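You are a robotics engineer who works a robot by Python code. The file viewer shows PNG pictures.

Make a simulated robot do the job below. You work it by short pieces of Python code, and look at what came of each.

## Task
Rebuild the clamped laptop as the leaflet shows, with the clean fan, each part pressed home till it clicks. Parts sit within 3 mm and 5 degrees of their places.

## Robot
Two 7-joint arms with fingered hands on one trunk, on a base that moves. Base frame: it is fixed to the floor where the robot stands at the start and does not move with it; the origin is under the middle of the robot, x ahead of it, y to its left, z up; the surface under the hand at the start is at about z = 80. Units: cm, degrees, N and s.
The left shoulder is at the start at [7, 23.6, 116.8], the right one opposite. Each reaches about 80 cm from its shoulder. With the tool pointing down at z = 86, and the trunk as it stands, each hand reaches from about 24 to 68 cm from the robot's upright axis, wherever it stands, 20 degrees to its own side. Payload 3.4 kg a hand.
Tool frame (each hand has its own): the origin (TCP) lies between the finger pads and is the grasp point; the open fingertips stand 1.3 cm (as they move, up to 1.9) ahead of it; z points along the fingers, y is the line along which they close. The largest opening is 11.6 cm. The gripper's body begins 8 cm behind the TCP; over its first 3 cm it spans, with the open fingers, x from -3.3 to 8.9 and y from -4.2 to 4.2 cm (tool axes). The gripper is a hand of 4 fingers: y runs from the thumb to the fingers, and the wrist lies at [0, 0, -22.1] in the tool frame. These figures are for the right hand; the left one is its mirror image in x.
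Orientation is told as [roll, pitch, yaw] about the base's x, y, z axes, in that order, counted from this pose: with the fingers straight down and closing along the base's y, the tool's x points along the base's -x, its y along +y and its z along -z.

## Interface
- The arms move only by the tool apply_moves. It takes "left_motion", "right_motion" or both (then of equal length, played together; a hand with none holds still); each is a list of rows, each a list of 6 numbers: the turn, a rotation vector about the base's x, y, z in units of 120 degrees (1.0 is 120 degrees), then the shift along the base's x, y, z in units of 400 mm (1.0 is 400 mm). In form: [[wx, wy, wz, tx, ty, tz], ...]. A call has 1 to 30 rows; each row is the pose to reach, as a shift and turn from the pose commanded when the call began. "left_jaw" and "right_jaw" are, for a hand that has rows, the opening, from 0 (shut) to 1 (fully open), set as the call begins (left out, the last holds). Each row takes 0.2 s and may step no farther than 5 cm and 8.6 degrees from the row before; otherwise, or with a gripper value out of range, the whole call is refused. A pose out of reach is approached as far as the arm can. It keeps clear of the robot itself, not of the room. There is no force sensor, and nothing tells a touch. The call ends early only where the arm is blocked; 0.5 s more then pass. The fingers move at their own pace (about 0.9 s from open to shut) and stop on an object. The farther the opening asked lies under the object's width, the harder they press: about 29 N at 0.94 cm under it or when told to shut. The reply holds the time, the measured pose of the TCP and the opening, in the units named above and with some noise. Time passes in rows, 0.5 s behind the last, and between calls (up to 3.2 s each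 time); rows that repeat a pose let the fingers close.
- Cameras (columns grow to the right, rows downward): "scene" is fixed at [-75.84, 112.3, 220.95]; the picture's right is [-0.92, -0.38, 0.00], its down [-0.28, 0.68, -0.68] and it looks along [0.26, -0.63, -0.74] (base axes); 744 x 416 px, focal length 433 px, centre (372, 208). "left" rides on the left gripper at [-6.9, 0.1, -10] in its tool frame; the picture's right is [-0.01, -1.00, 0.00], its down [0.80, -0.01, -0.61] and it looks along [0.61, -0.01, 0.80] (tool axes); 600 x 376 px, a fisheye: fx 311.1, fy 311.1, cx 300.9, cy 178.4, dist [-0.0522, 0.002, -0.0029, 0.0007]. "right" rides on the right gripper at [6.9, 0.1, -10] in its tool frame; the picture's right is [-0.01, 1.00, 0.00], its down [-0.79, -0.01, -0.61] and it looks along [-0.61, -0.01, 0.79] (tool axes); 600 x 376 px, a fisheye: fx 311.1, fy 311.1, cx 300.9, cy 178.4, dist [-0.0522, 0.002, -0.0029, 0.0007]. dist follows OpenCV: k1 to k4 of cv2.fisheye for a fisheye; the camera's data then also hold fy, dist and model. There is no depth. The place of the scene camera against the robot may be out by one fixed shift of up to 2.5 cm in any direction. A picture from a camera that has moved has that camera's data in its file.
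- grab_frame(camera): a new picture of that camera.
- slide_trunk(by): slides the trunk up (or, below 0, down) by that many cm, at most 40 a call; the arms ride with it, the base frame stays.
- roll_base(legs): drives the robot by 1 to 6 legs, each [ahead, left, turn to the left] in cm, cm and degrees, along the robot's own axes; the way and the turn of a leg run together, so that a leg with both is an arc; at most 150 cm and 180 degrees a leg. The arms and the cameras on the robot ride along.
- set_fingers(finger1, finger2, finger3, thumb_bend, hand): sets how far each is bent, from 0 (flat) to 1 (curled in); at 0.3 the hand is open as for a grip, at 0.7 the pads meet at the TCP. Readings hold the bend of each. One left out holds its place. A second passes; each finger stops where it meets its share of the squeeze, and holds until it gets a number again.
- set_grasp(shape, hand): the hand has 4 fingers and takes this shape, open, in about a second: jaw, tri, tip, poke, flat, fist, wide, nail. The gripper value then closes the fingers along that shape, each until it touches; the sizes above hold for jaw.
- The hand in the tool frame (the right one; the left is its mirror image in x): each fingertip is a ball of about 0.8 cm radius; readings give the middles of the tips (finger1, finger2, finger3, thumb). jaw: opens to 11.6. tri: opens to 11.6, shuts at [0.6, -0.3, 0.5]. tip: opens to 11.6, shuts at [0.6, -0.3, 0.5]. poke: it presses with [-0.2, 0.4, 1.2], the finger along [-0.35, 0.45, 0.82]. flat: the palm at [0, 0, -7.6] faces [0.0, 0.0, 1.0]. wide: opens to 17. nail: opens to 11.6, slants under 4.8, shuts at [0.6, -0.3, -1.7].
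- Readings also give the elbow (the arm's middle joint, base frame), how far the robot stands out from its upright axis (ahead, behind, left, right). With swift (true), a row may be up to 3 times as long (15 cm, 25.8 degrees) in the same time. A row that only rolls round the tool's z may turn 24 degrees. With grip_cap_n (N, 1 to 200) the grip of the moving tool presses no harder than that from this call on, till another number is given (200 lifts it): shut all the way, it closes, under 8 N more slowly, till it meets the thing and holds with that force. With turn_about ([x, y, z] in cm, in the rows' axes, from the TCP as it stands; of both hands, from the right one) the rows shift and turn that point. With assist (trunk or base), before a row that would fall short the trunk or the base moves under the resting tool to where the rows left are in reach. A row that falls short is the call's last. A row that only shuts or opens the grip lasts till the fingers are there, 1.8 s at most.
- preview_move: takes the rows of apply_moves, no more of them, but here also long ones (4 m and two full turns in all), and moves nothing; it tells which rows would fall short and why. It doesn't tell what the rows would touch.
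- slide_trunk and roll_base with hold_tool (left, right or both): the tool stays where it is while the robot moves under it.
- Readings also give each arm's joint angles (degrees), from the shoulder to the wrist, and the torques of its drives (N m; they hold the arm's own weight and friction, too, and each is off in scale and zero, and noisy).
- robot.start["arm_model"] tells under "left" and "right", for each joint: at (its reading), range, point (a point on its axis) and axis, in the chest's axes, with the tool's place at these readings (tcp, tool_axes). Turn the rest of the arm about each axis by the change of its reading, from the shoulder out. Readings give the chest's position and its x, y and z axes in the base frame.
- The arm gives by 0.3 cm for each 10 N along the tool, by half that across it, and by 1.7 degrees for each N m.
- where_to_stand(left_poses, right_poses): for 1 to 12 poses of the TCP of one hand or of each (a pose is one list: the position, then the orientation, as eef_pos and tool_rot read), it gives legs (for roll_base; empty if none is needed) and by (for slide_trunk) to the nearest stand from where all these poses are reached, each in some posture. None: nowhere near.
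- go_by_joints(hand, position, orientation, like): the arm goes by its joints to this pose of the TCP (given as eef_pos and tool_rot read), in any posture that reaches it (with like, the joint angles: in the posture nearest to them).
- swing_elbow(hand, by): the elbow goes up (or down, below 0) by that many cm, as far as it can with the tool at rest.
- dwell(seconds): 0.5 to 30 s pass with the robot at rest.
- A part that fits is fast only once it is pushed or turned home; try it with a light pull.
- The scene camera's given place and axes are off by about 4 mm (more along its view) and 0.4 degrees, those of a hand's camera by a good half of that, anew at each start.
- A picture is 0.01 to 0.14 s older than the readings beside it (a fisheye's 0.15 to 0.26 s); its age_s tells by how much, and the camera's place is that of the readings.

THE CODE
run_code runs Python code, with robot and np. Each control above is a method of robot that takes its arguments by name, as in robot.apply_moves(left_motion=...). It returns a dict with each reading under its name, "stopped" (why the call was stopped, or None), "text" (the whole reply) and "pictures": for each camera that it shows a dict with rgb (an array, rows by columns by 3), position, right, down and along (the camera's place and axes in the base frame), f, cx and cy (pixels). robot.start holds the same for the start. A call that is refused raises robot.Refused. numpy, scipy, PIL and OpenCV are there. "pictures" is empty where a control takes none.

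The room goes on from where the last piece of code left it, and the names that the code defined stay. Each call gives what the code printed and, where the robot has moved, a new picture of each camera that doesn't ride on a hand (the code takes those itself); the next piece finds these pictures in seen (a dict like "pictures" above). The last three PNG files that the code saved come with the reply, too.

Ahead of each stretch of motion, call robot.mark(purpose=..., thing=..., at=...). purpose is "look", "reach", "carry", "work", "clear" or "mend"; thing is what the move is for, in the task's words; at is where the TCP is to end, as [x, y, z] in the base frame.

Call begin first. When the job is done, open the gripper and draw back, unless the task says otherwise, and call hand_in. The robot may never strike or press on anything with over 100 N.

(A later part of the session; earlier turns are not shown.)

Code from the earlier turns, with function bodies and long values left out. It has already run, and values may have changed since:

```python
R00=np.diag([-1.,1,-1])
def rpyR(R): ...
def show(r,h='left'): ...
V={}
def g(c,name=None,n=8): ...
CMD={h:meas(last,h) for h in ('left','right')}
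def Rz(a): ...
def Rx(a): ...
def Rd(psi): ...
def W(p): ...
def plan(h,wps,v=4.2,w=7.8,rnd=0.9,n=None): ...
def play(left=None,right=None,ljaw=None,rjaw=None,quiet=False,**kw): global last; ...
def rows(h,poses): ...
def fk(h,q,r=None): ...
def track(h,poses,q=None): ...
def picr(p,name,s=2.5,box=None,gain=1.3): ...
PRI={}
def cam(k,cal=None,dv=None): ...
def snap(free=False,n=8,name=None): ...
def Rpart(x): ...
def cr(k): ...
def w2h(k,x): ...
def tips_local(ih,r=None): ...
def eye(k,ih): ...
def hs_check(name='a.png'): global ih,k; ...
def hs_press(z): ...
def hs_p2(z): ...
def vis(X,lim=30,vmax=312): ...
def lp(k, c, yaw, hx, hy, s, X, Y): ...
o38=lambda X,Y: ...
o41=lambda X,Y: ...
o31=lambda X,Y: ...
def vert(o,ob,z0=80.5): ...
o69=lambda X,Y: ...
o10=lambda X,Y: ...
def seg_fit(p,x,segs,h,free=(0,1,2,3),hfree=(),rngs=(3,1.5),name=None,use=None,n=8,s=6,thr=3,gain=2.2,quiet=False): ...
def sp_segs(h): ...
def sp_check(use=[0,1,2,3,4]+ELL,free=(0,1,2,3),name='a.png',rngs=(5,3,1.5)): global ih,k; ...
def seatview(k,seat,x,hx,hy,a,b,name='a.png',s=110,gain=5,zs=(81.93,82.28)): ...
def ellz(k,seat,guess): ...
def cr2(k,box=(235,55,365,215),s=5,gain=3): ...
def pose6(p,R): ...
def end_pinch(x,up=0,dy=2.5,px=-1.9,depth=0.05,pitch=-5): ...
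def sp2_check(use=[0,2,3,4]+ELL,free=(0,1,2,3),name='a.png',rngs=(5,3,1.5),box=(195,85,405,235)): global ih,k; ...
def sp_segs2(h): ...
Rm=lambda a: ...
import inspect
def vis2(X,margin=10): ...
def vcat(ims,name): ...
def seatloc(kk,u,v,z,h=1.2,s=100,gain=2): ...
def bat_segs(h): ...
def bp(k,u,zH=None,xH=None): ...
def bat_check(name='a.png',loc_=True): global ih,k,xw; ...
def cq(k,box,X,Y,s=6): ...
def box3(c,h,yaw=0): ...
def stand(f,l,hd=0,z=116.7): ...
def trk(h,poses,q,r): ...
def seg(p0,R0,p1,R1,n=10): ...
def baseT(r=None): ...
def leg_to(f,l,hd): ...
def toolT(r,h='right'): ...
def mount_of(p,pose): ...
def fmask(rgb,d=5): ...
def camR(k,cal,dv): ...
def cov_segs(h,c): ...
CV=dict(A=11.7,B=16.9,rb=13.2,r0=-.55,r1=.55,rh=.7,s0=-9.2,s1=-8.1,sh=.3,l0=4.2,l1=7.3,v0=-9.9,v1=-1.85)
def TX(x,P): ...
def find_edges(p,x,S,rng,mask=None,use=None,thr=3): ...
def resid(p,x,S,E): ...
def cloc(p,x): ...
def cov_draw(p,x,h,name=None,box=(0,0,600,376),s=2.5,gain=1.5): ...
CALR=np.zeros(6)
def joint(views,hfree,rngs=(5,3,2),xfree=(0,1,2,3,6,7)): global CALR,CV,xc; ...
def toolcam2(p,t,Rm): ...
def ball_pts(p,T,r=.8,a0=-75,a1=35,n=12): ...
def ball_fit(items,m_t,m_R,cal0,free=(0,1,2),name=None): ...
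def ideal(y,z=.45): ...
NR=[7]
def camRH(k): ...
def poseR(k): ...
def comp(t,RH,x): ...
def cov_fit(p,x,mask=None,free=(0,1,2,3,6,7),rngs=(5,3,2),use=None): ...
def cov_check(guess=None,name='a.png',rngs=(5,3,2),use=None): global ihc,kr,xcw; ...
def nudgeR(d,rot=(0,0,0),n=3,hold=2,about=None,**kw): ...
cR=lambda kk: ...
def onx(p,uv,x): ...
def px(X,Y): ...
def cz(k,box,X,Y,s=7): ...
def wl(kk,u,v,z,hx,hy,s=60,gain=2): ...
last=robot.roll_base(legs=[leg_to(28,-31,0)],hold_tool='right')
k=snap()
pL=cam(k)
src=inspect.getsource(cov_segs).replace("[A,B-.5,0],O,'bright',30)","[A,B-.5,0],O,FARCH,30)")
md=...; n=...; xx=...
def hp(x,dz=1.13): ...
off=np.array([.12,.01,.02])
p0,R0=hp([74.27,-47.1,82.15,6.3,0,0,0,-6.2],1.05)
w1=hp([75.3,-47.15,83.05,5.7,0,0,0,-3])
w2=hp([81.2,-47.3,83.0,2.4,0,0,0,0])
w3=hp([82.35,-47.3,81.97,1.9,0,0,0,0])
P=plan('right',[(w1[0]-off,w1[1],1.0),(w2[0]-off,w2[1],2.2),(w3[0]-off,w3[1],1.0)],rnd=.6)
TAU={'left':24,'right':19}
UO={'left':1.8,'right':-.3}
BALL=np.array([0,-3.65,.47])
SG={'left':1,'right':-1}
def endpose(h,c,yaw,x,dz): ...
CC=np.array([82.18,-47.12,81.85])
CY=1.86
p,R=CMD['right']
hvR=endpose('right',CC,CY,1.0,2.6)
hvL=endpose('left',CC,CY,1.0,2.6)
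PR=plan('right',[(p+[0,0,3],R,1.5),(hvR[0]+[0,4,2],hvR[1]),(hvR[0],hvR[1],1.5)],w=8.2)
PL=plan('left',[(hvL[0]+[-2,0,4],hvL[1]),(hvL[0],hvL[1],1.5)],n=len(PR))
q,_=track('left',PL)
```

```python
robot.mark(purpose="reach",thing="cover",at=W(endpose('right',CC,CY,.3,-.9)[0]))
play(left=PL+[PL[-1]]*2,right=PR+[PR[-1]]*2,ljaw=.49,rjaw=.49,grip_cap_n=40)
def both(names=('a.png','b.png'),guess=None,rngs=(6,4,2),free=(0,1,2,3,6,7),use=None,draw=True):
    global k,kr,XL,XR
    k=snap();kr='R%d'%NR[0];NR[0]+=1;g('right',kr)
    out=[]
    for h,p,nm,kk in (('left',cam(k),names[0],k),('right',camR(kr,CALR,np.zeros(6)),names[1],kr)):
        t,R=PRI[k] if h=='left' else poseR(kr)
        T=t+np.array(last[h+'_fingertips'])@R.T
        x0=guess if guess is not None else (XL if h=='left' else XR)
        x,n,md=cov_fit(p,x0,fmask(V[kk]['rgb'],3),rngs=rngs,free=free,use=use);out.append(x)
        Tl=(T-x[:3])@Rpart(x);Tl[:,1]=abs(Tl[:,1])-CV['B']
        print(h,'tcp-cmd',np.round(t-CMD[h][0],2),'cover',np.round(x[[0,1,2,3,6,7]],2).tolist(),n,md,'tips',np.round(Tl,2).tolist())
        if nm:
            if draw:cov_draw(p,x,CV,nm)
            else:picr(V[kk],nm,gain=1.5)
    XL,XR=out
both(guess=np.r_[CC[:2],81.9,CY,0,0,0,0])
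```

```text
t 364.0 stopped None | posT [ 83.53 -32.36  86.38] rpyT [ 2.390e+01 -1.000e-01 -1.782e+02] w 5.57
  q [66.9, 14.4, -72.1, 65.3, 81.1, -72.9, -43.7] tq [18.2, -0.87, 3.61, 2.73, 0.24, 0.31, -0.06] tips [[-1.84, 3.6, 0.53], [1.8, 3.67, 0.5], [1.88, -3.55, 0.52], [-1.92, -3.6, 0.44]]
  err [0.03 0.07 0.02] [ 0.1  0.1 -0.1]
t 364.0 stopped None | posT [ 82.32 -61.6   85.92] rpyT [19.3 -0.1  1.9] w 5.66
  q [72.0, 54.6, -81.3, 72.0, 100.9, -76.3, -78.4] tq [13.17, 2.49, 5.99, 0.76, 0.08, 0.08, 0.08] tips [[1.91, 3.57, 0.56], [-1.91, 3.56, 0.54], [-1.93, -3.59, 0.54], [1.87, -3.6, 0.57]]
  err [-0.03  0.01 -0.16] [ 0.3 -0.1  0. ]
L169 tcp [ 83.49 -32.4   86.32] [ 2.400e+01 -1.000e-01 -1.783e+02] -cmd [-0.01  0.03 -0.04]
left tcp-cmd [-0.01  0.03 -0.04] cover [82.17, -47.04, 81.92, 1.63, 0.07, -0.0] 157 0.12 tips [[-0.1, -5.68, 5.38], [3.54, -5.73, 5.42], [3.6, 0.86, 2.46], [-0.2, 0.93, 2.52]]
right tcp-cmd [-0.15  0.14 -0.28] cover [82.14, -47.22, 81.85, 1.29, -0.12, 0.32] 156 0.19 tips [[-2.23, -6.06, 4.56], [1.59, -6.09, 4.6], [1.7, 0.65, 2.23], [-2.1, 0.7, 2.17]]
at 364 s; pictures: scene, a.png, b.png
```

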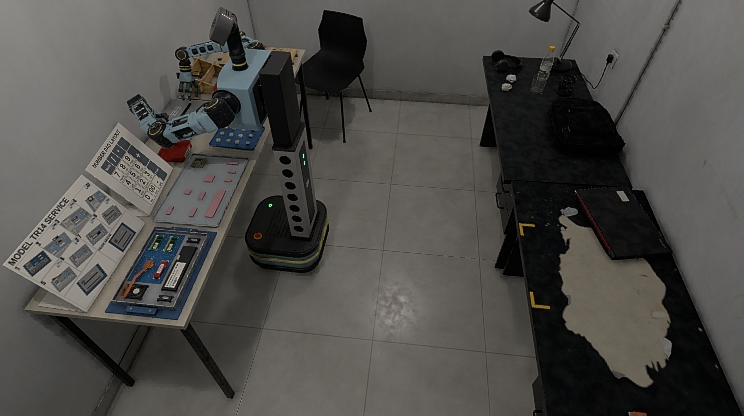

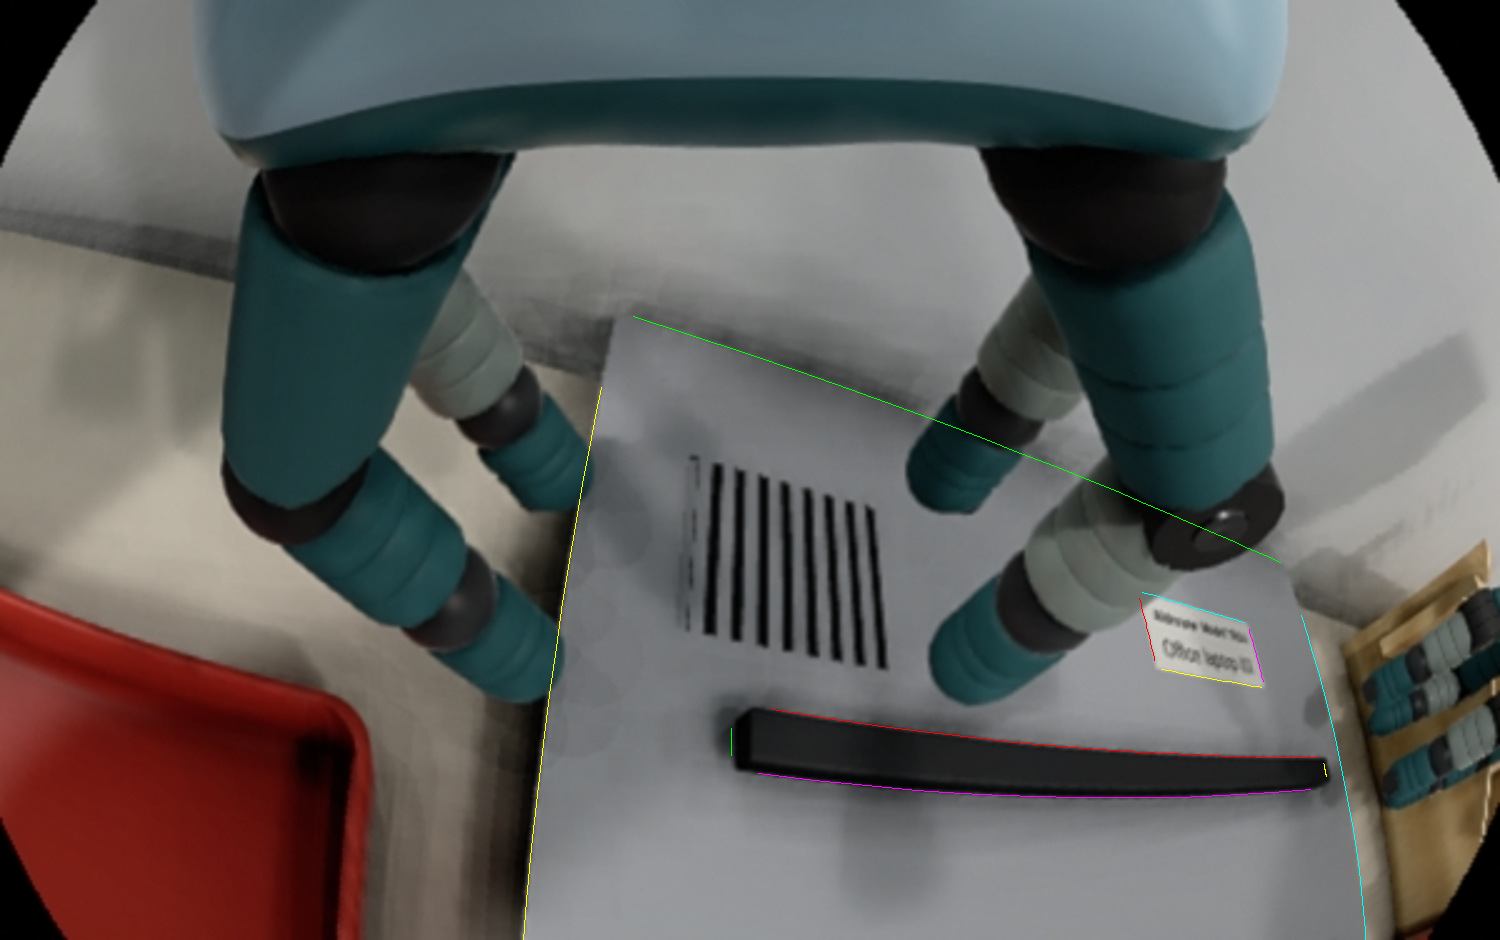

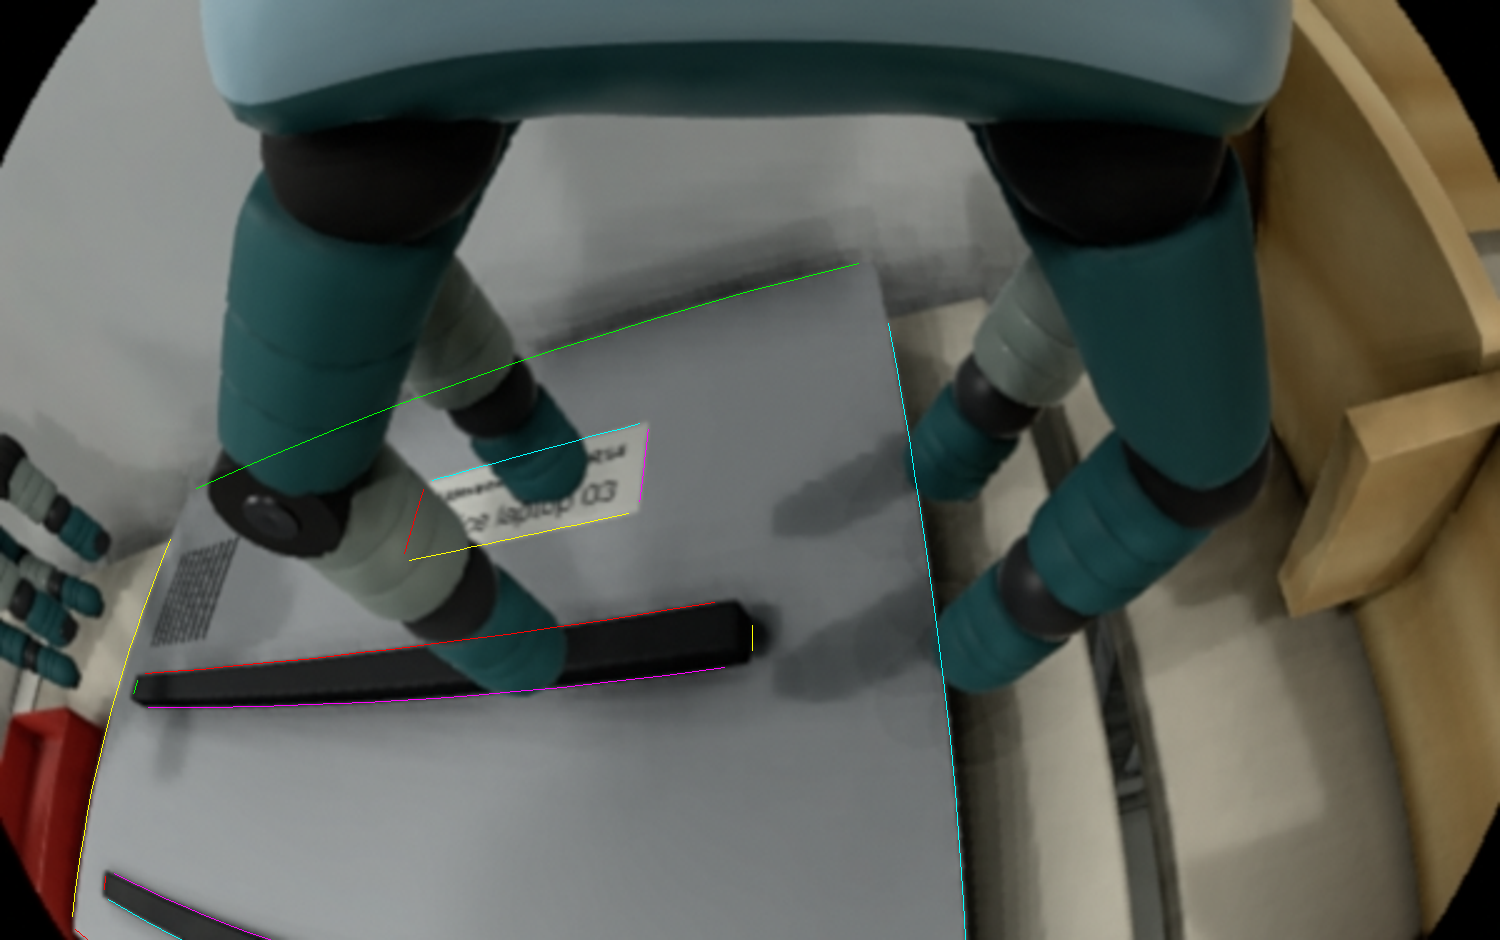

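```python
def nudge2(dl,dr,n=3,hold=2,**kw):
    ts=[(1-np.cos(np.pi*(i+1)/n))/2 for i in range(n)]+[1]*hold
    pl,Rl_=CMD['left'];pr,Rr_=CMD['right'];Q=Rz(CY)
    return play(left=[(pl+Q@np.array(dl,float)*t,Rl_) for t in ts],right=[(pr+Q@np.array(dr,float)*t,Rr_) for t in ts],**kw)
nudge2([0,.08,-3.36],[0,-.27,-3.1],n=5,hold=2)
both(draw=False)
```

```text
t 366.0 stopped None | posT [ 83.59 -32.31  82.91] rpyT [ 2.390e+01 -1.000e-01 -1.782e+02] w 5.57
  q [64.1, 12.9, -72.7, 61.5, 79.9, -69.9, -46.5] tq [19.51, -0.9, 3.65, 3.25, 0.26, 0.19, 0.03] tips [[-1.84, 3.6, 0.53], [1.8, 3.67, 0.5], [1.88, -3.55, 0.52], [-1.92, -3.6, 0.44]]
  err [ 0.08  0.04 -0.09] [ 0.1  0.1 -0.1]
t 366.0 stopped None | posT [ 82.29 -61.8   82.84] rpyT [19.2 -0.1  2. ] w 5.66
  q [68.8, 52.6, -81.4, 68.1, 100.5, -73.5, -81.1] tq [13.53, 2.6, 5.93, 0.67, 0.12, 0.01, 0.06] tips [[1.91, 3.57, 0.56], [-1.91, 3.56, 0.54], [-1.93, -3.59, 0.54], [1.87, -3.6, 0.57]]
  err [-0.07  0.07 -0.14] [ 0.2 -0.1  0.1]
L170 tcp [ 83.49 -32.4   83.03] [ 2.390e+01 -1.000e-01 -1.783e+02] -cmd [-0.01 -0.05  0.03]
left tcp-cmd [-0.01 -0.05  0.03] cover [82.12, -47.02, 82.06, 1.59, 0.11, 0.13] 145 0.1 tips [[-0.06, -5.72, 1.94], [3.58, -5.76, 1.99], [3.64, 0.83, -0.96], [-0.16, 0.9, -0.91]]
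right tcp-cmd [-0.08 -0.03 -0.17] cover [82.06, -47.33, 81.95, 1.46, -0.05, 0.12] 143 0.1 tips [[-2.1, -5.74, 1.49], [1.72, -5.76, 1.52], [1.81, 0.99, -0.82], [-1.99, 1.03, -0.87]]
at 366 s; pictures: scene, a.png, b.png
```

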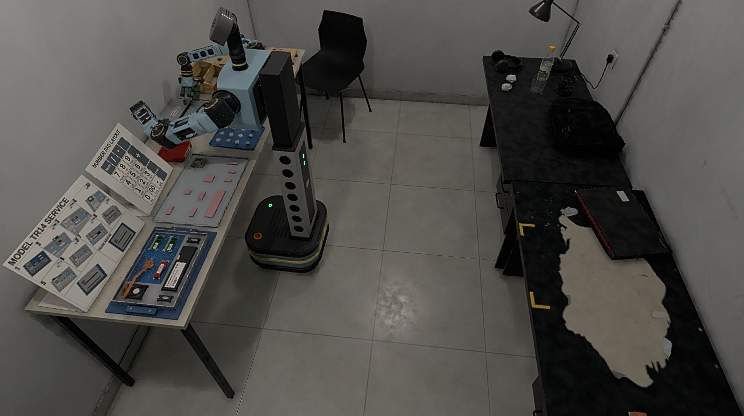

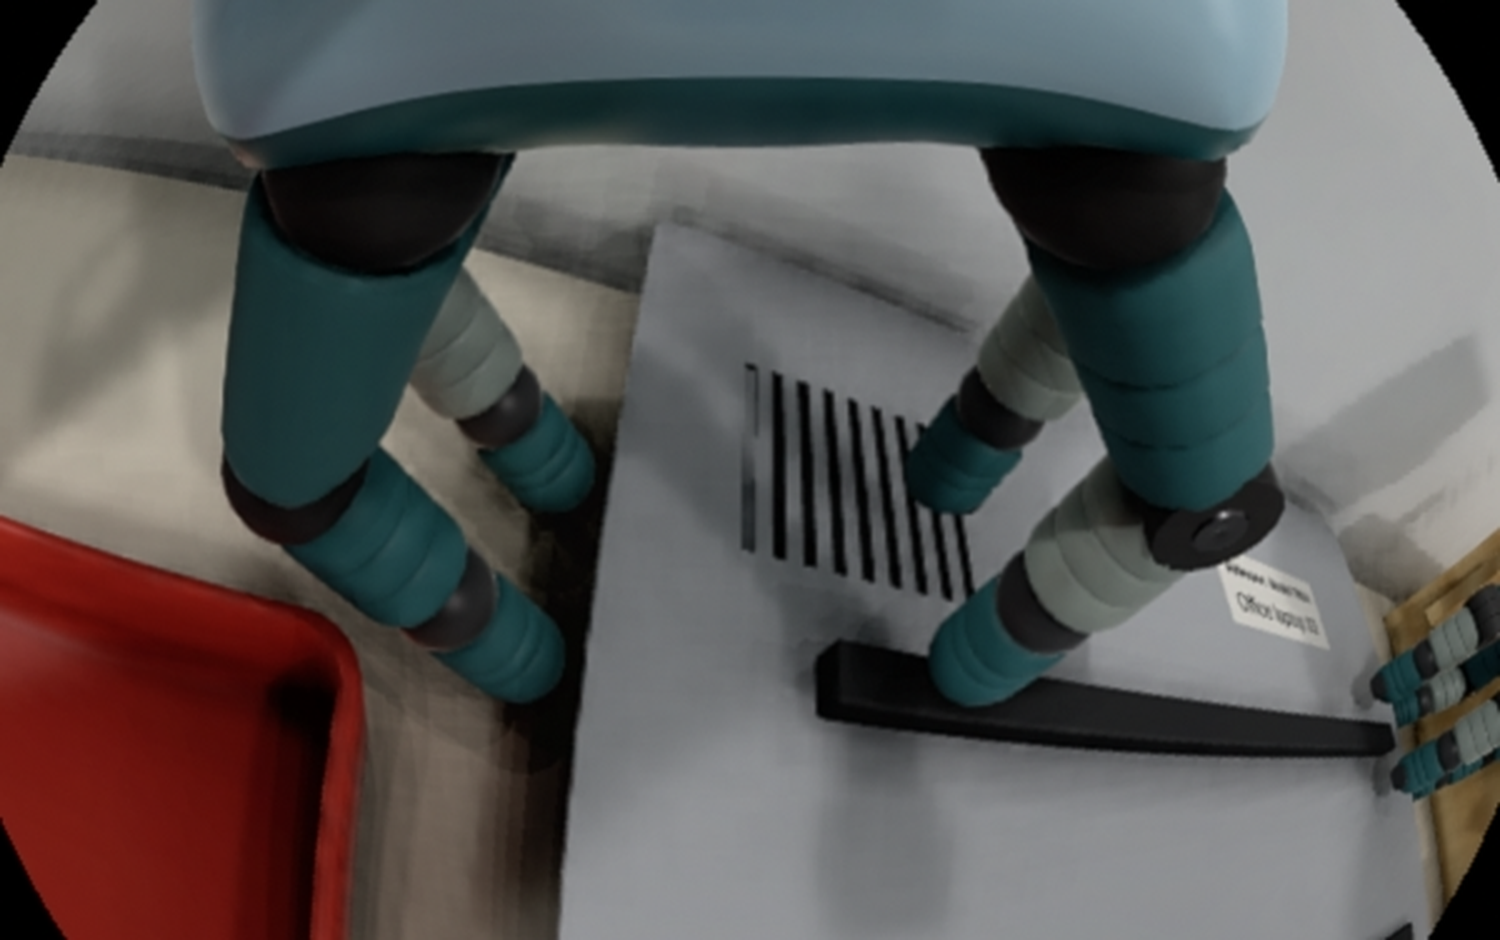

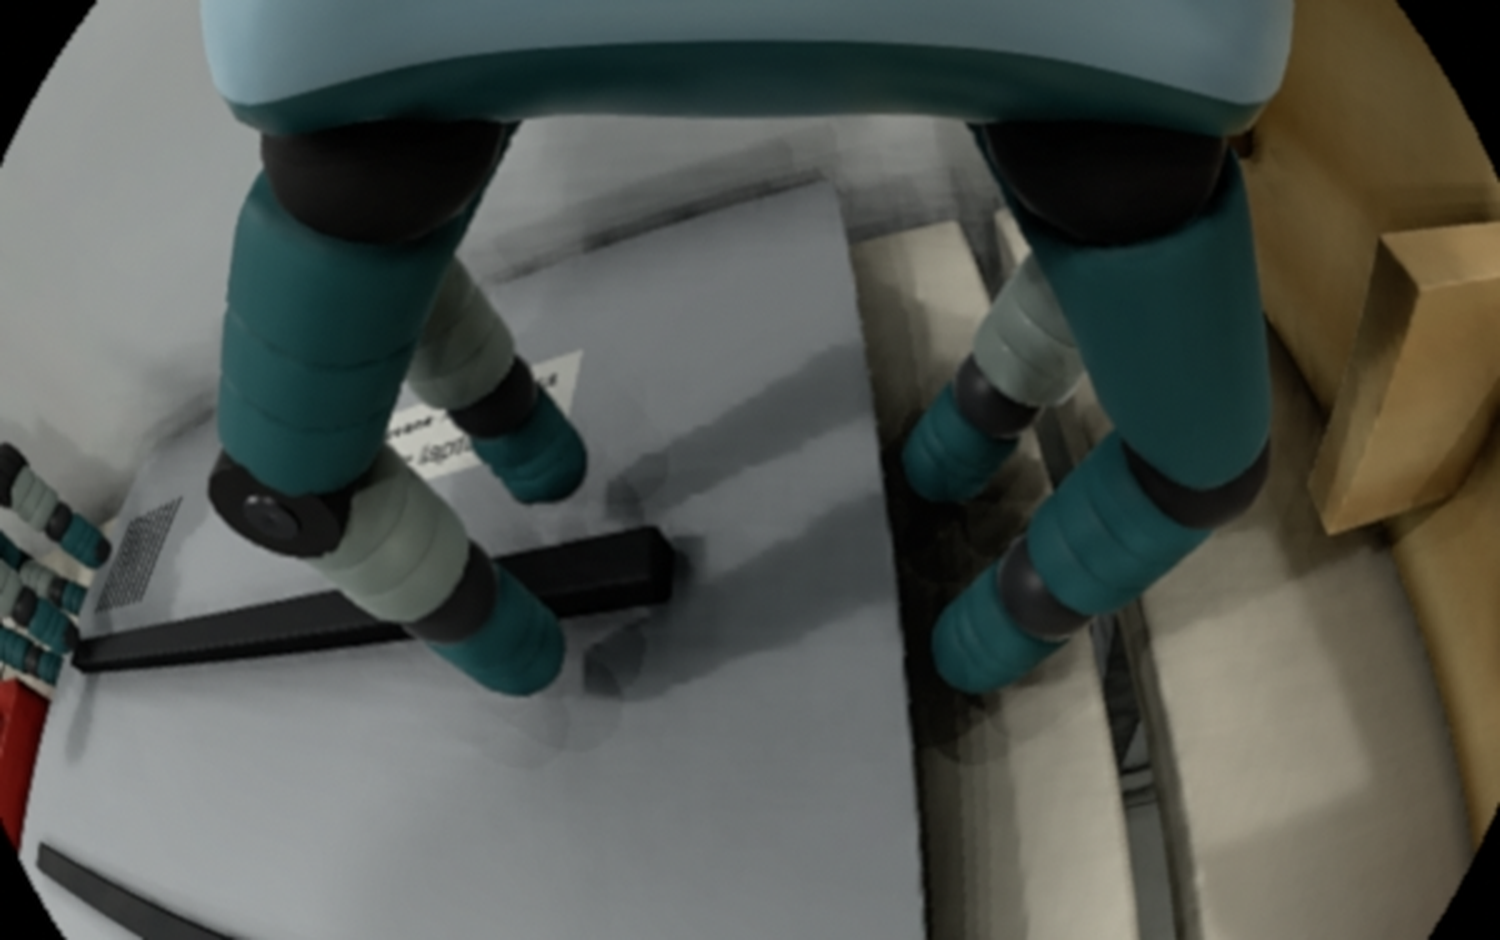

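```python
nudge2([0,-.97,0],[0,1.1,-.03],n=5,hold=2)
both(draw=False)
```

```text
t 367.9 stopped None | posT [ 83.62 -33.02  83.07] rpyT [  23.7   -0.2 -178.2] w 4.89
  q [64.4, 11.6, -72.8, 60.6, 79.5, -70.0, -46.1] tq [19.15, -4.25, 4.21, 6.69, 1.24, 1.32, -0.06] tips [[-1.91, 2.75, 0.36], [1.83, 2.42, 0.33], [1.94, -3.4, 0.43], [-1.87, -3.48, 0.41]]
  err [0.08 0.3  0.07] [ 0.3  0.2 -0.1]
t 367.9 stopped None | posT [ 82.42 -60.95  82.85] rpyT [19.   0.   1.9] w 4.5
  q [68.8, 52.3, -81.4, 69.4, 99.8, -73.3, -79.3] tq [13.66, -1.76, 7.32, 3.12, 1.6, 0.49, 0.05] tips [[1.96, 2.36, 0.25], [-1.88, 2.41, 0.29], [-1.85, -3.2, 0.38], [1.92, -3.19, 0.38]]
  err [ 0.1  -0.17 -0.1 ] [ 0. -0.  0.]
L171 tcp [ 83.6  -33.12  83.08] [  23.7   -0.2 -178.2] -cmd [0.07 0.2  0.07]
left tcp-cmd [0.07 0.2  0.07] cover [82.26, -46.78, 82.24, 1.47, -0.64, -1.13] 136 0.1 tips [[-0.16, -5.84, 1.75], [3.57, -5.51, 1.56], [3.6, -0.19, -0.82], [-0.21, -0.13, -0.74]]
right tcp-cmd [-0.01 -0.3  -0.15] cover [82.12, -47.24, 82.42, 1.2, -1.09, -1.69] 134 0.09 tips [[-2.06, -5.22, 0.75], [1.77, -5.32, 0.62], [1.74, -0.08, -1.38], [-2.03, -0.05, -1.27]]
at 368 s; pictures: scene, a.png, b.png
```

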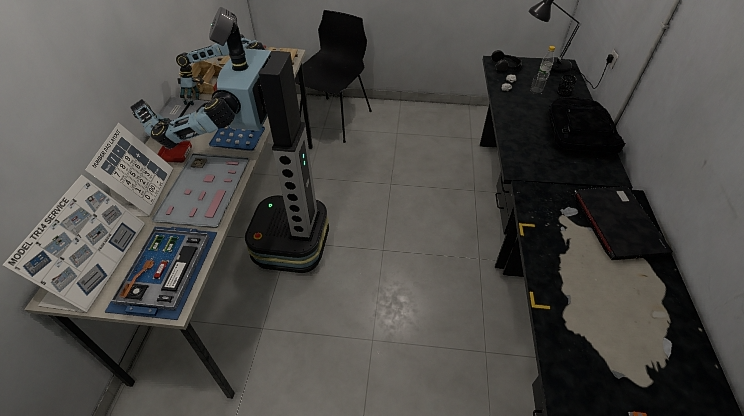

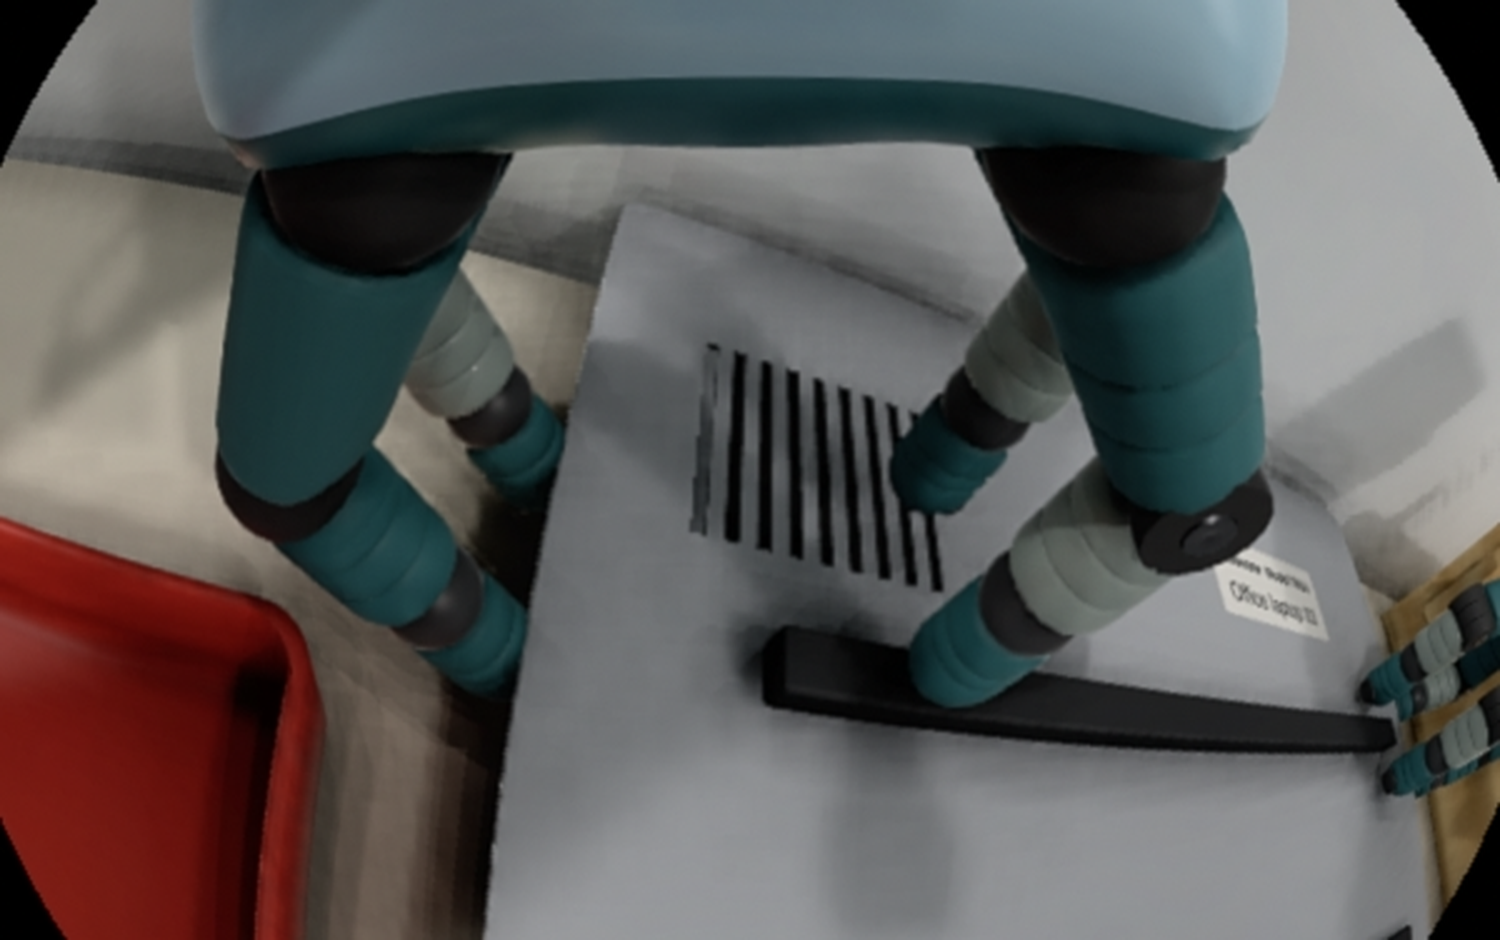

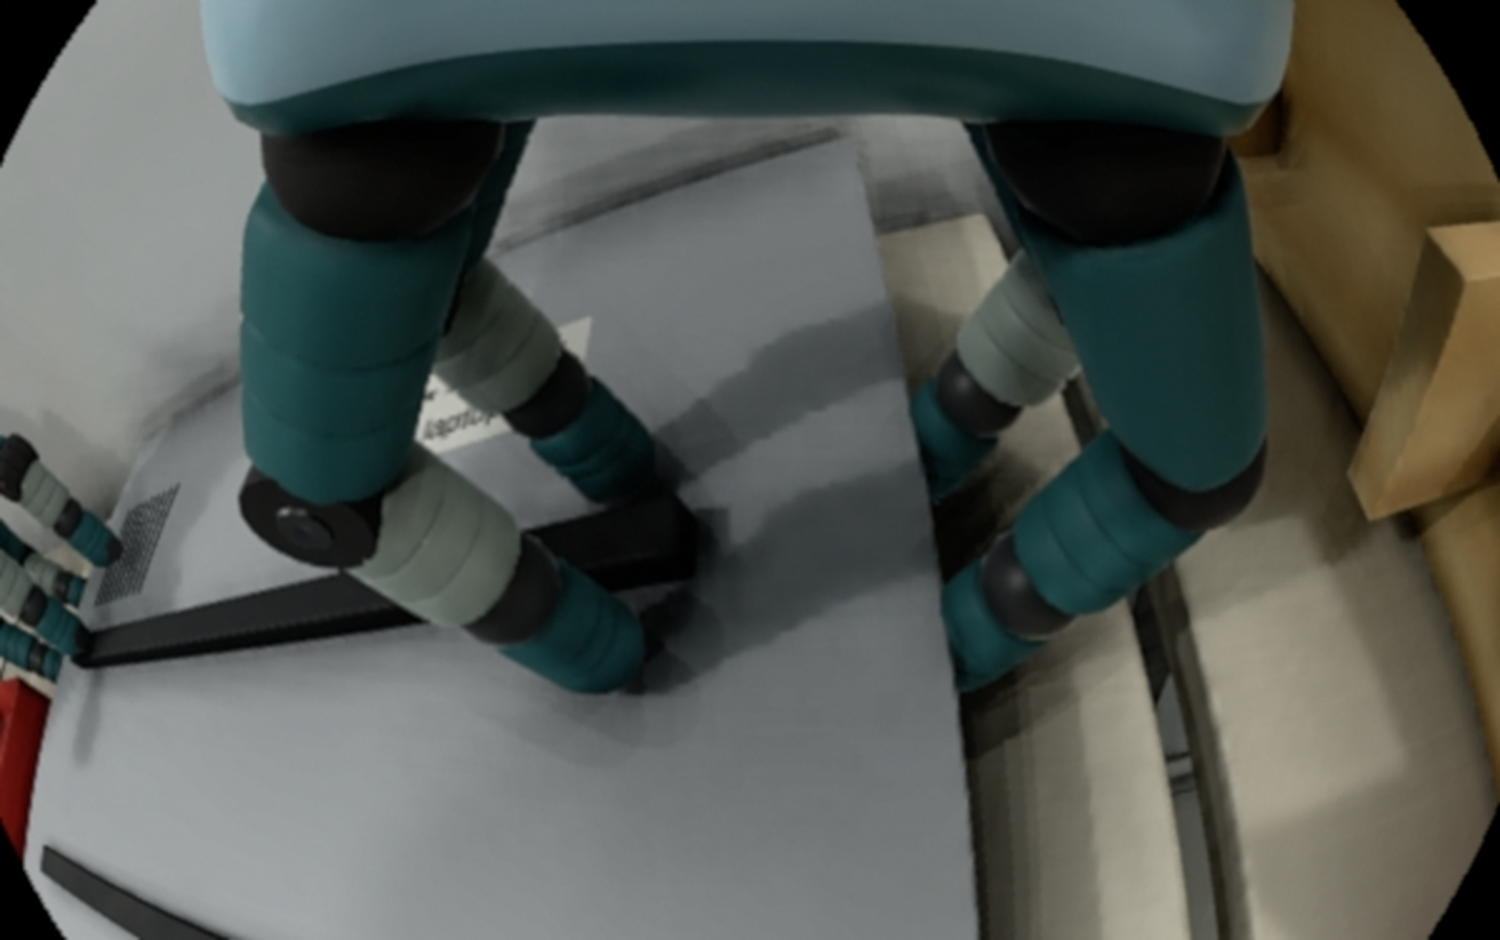

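```python
last=robot.dwell(seconds=.5)
for h in('left','right'):show(last,h);print(last[h+'_bend'])
both(draw=False,rngs=(8,5,3,2))
```

```text
t 368.4 stopped None | posT [ 83.58 -33.24  83.07] rpyT [ 2.390e+01 -1.000e-01 -1.781e+02] w 4.95
  q [64.3, 11.6, -72.8, 60.6, 79.5, -69.9, -46.1] tq [19.84, -3.75, 4.31, 5.22, 0.97, 1.11, 0.07] tips [[-1.91, 2.75, 0.36], [1.89, 2.83, 0.38], [1.94, -3.4, 0.43], [-1.9, -3.52, 0.49]]
[0.56, 0.57, 0.52, 0.51]
t 368.4 stopped None | posT [ 82.41 -60.91  82.84] rpyT [19.2  0.   1.9] w 4.86
  q [68.8, 52.3, -81.4, 69.5, 99.8, -73.3, -79.3] tq [14.6, -1.54, 6.86, 2.62, 1.24, 0.33, 0.12] tips [[1.92, 2.75, 0.35], [-1.87, 2.79, 0.37], [-1.9, -3.4, 0.39], [1.92, -3.36, 0.39]]
[0.57, 0.56, 0.52, 0.52]
L172 tcp [ 83.51 -33.22  83.  ] [  23.9   -0.2 -178.2] -cmd [-0.03  0.1  -0.01]
left tcp-cmd [-0.03  0.1  -0.01] cover [82.13, -47.18, 82.43, 1.38, -0.68, -2.75] 136 0.1 tips [[-0.1, -5.54, 1.5], [3.7, -5.6, 1.32], [3.58, 0.11, -1.18], [-0.26, 0.17, -1.09]]
right tcp-cmd [-0.02 -0.26 -0.16] cover [82.11, -47.37, 82.42, 1.18, -0.85, -2.43] 131 0.1 tips [[-2.0, -5.79, 0.85], [1.78, -5.88, 0.69], [1.79, -0.06, -1.43], [-2.02, -0.06, -1.25]]
at 368 s; pictures: scene, a.png, b.png
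```

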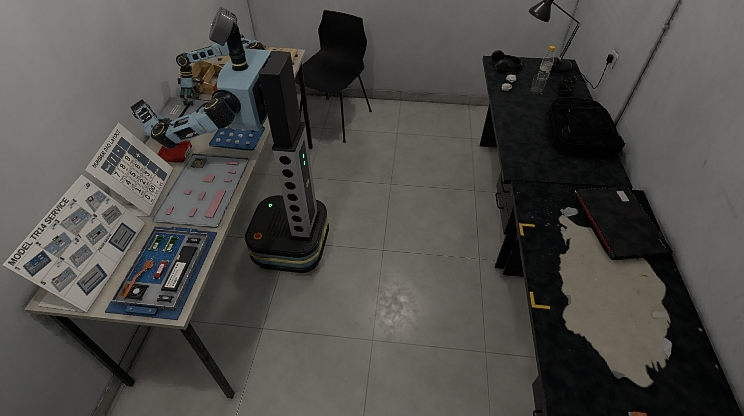

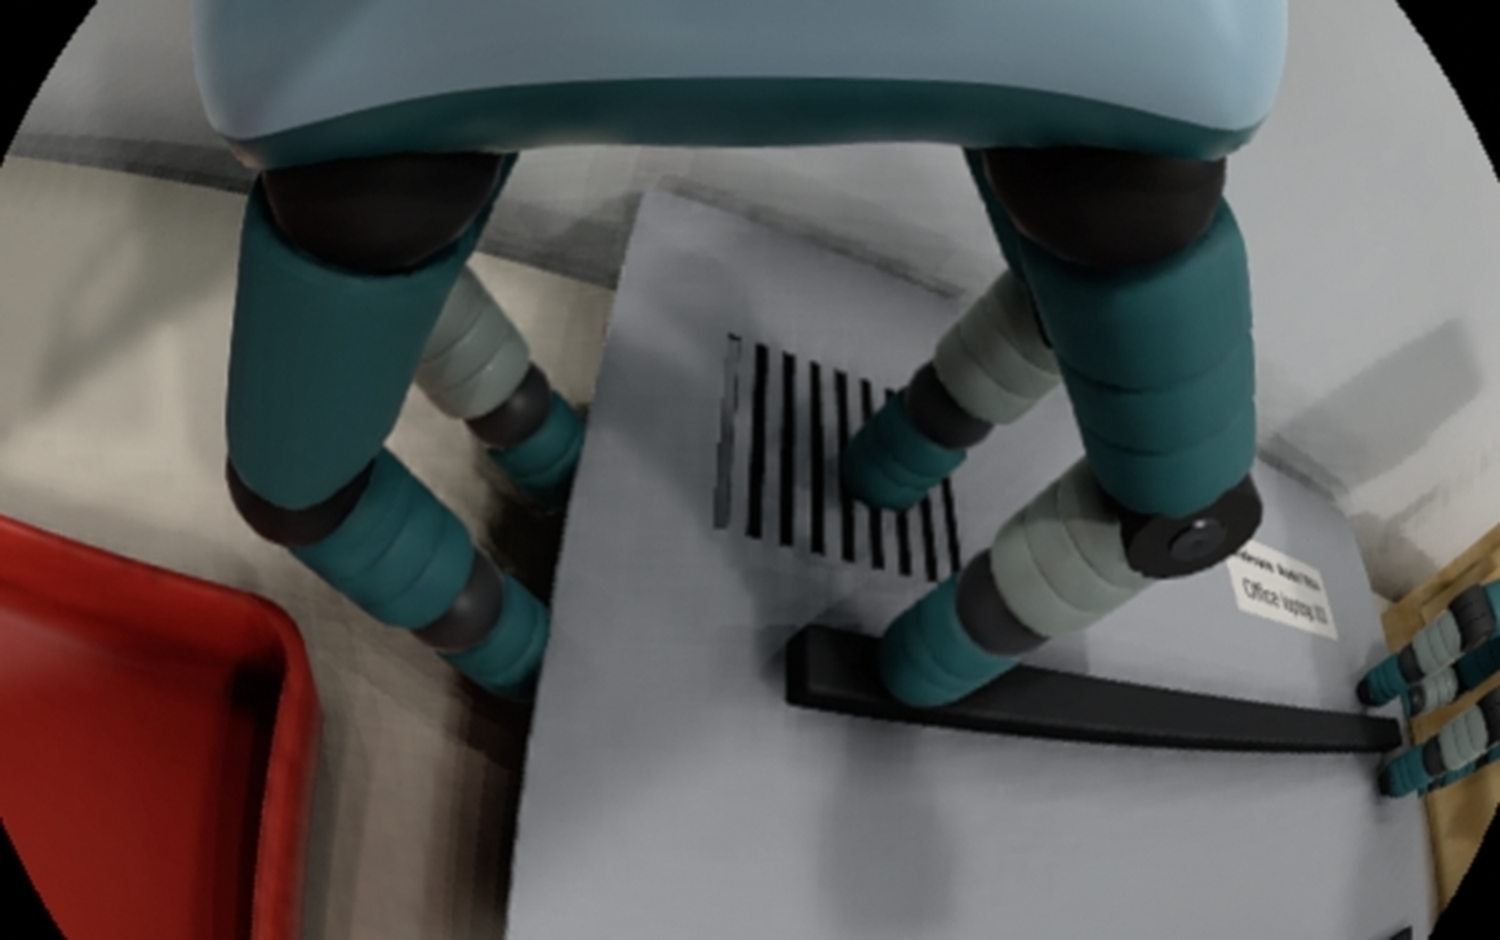

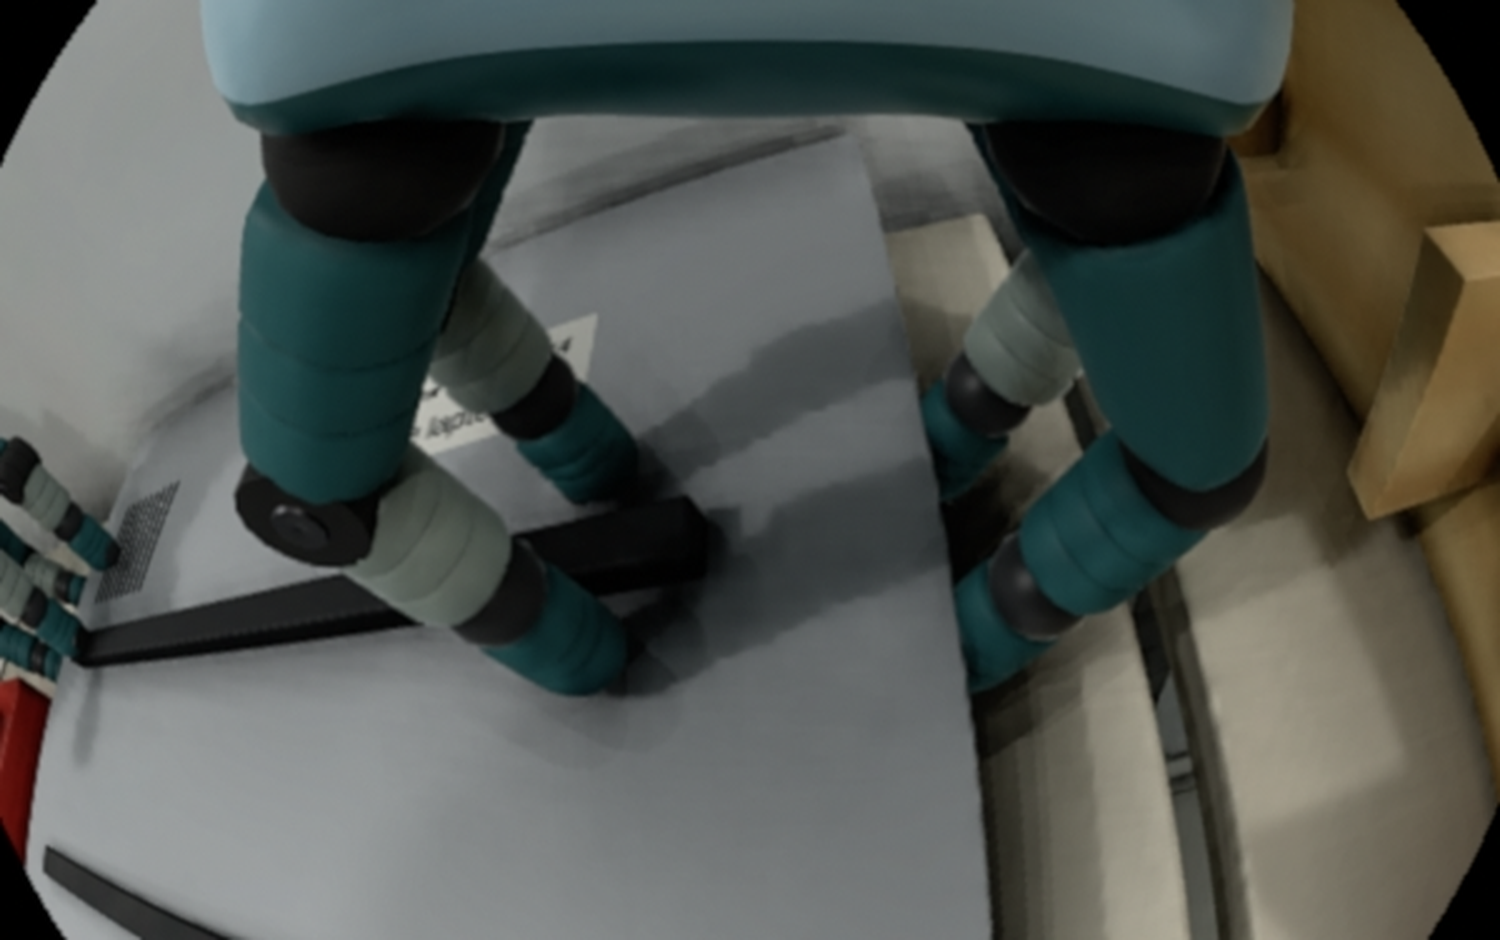

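```python
robot.mark(purpose="carry",thing="cover",at=W([46.4,29.3,84.4]))
nudge2([-.15,0,2.0],[-.15,0,2.0],n=5,hold=1)
both(names=(None,None),guess=XL+[0,0,2,0,0,0,0,0],rngs=(8,5,3,2))
last=robot.dwell(seconds=2)
for h in('left','right'):show(last,h)
both(draw=False,rngs=(8,5,3,2))
```

```text
t 369.8 stopped None | posT [ 83.54 -33.23  84.86] rpyT [ 2.380e+01 -1.000e-01 -1.781e+02] w 5.22
  q [66.7, 12.6, -73.9, 62.9, 81.4, -70.8, -44.2] tq [20.07, -2.11, 4.35, 4.49, 0.84, 0.79, 0.05] tips [[-1.94, 2.99, 0.51], [1.95, 2.96, 0.38], [1.96, -3.5, 0.57], [-1.84, -3.69, 0.48]]
  err [ 0.16  0.1  -0.14] [0.2 0.1 0. ]
t 369.8 stopped None | posT [ 82.   -60.95  84.88] rpyT [19.1 -0.1  1.9] w 4.92
  q [70.4, 54.0, -80.5, 72.2, 99.8, -75.4, -77.7] tq [14.39, -0.26, 7.0, 1.61, 0.89, 0.21, 0.07] tips [[1.9, 2.89, 0.48], [-1.91, 2.85, 0.42], [-1.9, -3.41, 0.47], [1.88, -3.45, 0.49]]
  err [-0.17 -0.17 -0.07] [ 0.1 -0.1  0. ]
L173 tcp [ 83.57 -33.22  84.89] [ 2.390e+01 -1.000e-01 -1.782e+02] -cmd [ 0.19  0.1  -0.12]
left tcp-cmd [ 0.19  0.1  -0.12] cover [82.1, -47.08, 84.33, 1.08, -1.02, -3.07] 129 0.1 tips [[-0.09, -5.94, 1.5], [3.79, -5.82, 1.4], [3.58, 0.06, -1.28], [-0.21, 0.22, -1.06]]
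right tcp-cmd [-0.04 -0.27 -0.14] cover [82.05, -47.36, 84.33, 0.9, -0.93, -2.93] 129 0.08 tips [[-2.04, -5.93, 0.89], [1.77, -5.94, 0.75], [1.75, -0.07, -1.43], [-2.03, 0.03, -1.28]]
t 371.8 stopped None | posT [ 83.54 -33.23  84.88] rpyT [ 2.390e+01 -1.000e-01 -1.781e+02] w 5.22
  q [66.7, 12.6, -73.9, 62.9, 81.4, -70.8, -44.2] tq [19.49, -2.7, 3.84, 4.55, 0.79, 0.84, 0.05] tips [[-1.94, 2.99, 0.51], [1.95, 2.96, 0.38], [1.96, -3.5, 0.57], [-1.84, -3.69, 0.48]]
t 371.8 stopped None | posT [ 82.   -60.94  84.89] rpyT [19.1  0.1  2. ] w 4.92
  q [70.4, 53.9, -80.5, 72.1, 99.8, -75.5, -77.7] tq [13.9, 0.03, 6.83, 1.84, 0.87, 0.29, 0.09] tips [[1.9, 2.89, 0.48], [-1.91, 2.85, 0.42], [-1.9, -3.41, 0.47], [1.88, -3.45, 0.49]]
L174 tcp [ 83.58 -33.22  84.9 ] [ 2.390e+01 -1.000e-01 -1.782e+02] -cmd [ 0.19  0.11 -0.1 ]
left tcp-cmd [ 0.19  0.11 -0.1 ] cover [82.12, -47.08, 84.35, 1.07, -1.12, -2.98] 127 0.08 tips [[-0.11, -5.94, 1.52], [3.78, -5.82, 1.42], [3.57, 0.07, -1.25], [-0.22, 0.23, -1.03]]
right tcp-cmd [-0.04 -0.26 -0.13] cover [82.05, -47.35, 84.34, 0.89, -0.94, -2.95] 128 0.08 tips [[-2.03, -5.93, 0.9], [1.78, -5.94, 0.75], [1.75, -0.07, -1.43], [-2.02, 0.03, -1.28]]
at 372 s; pictures: scene, a.png, b.png
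```

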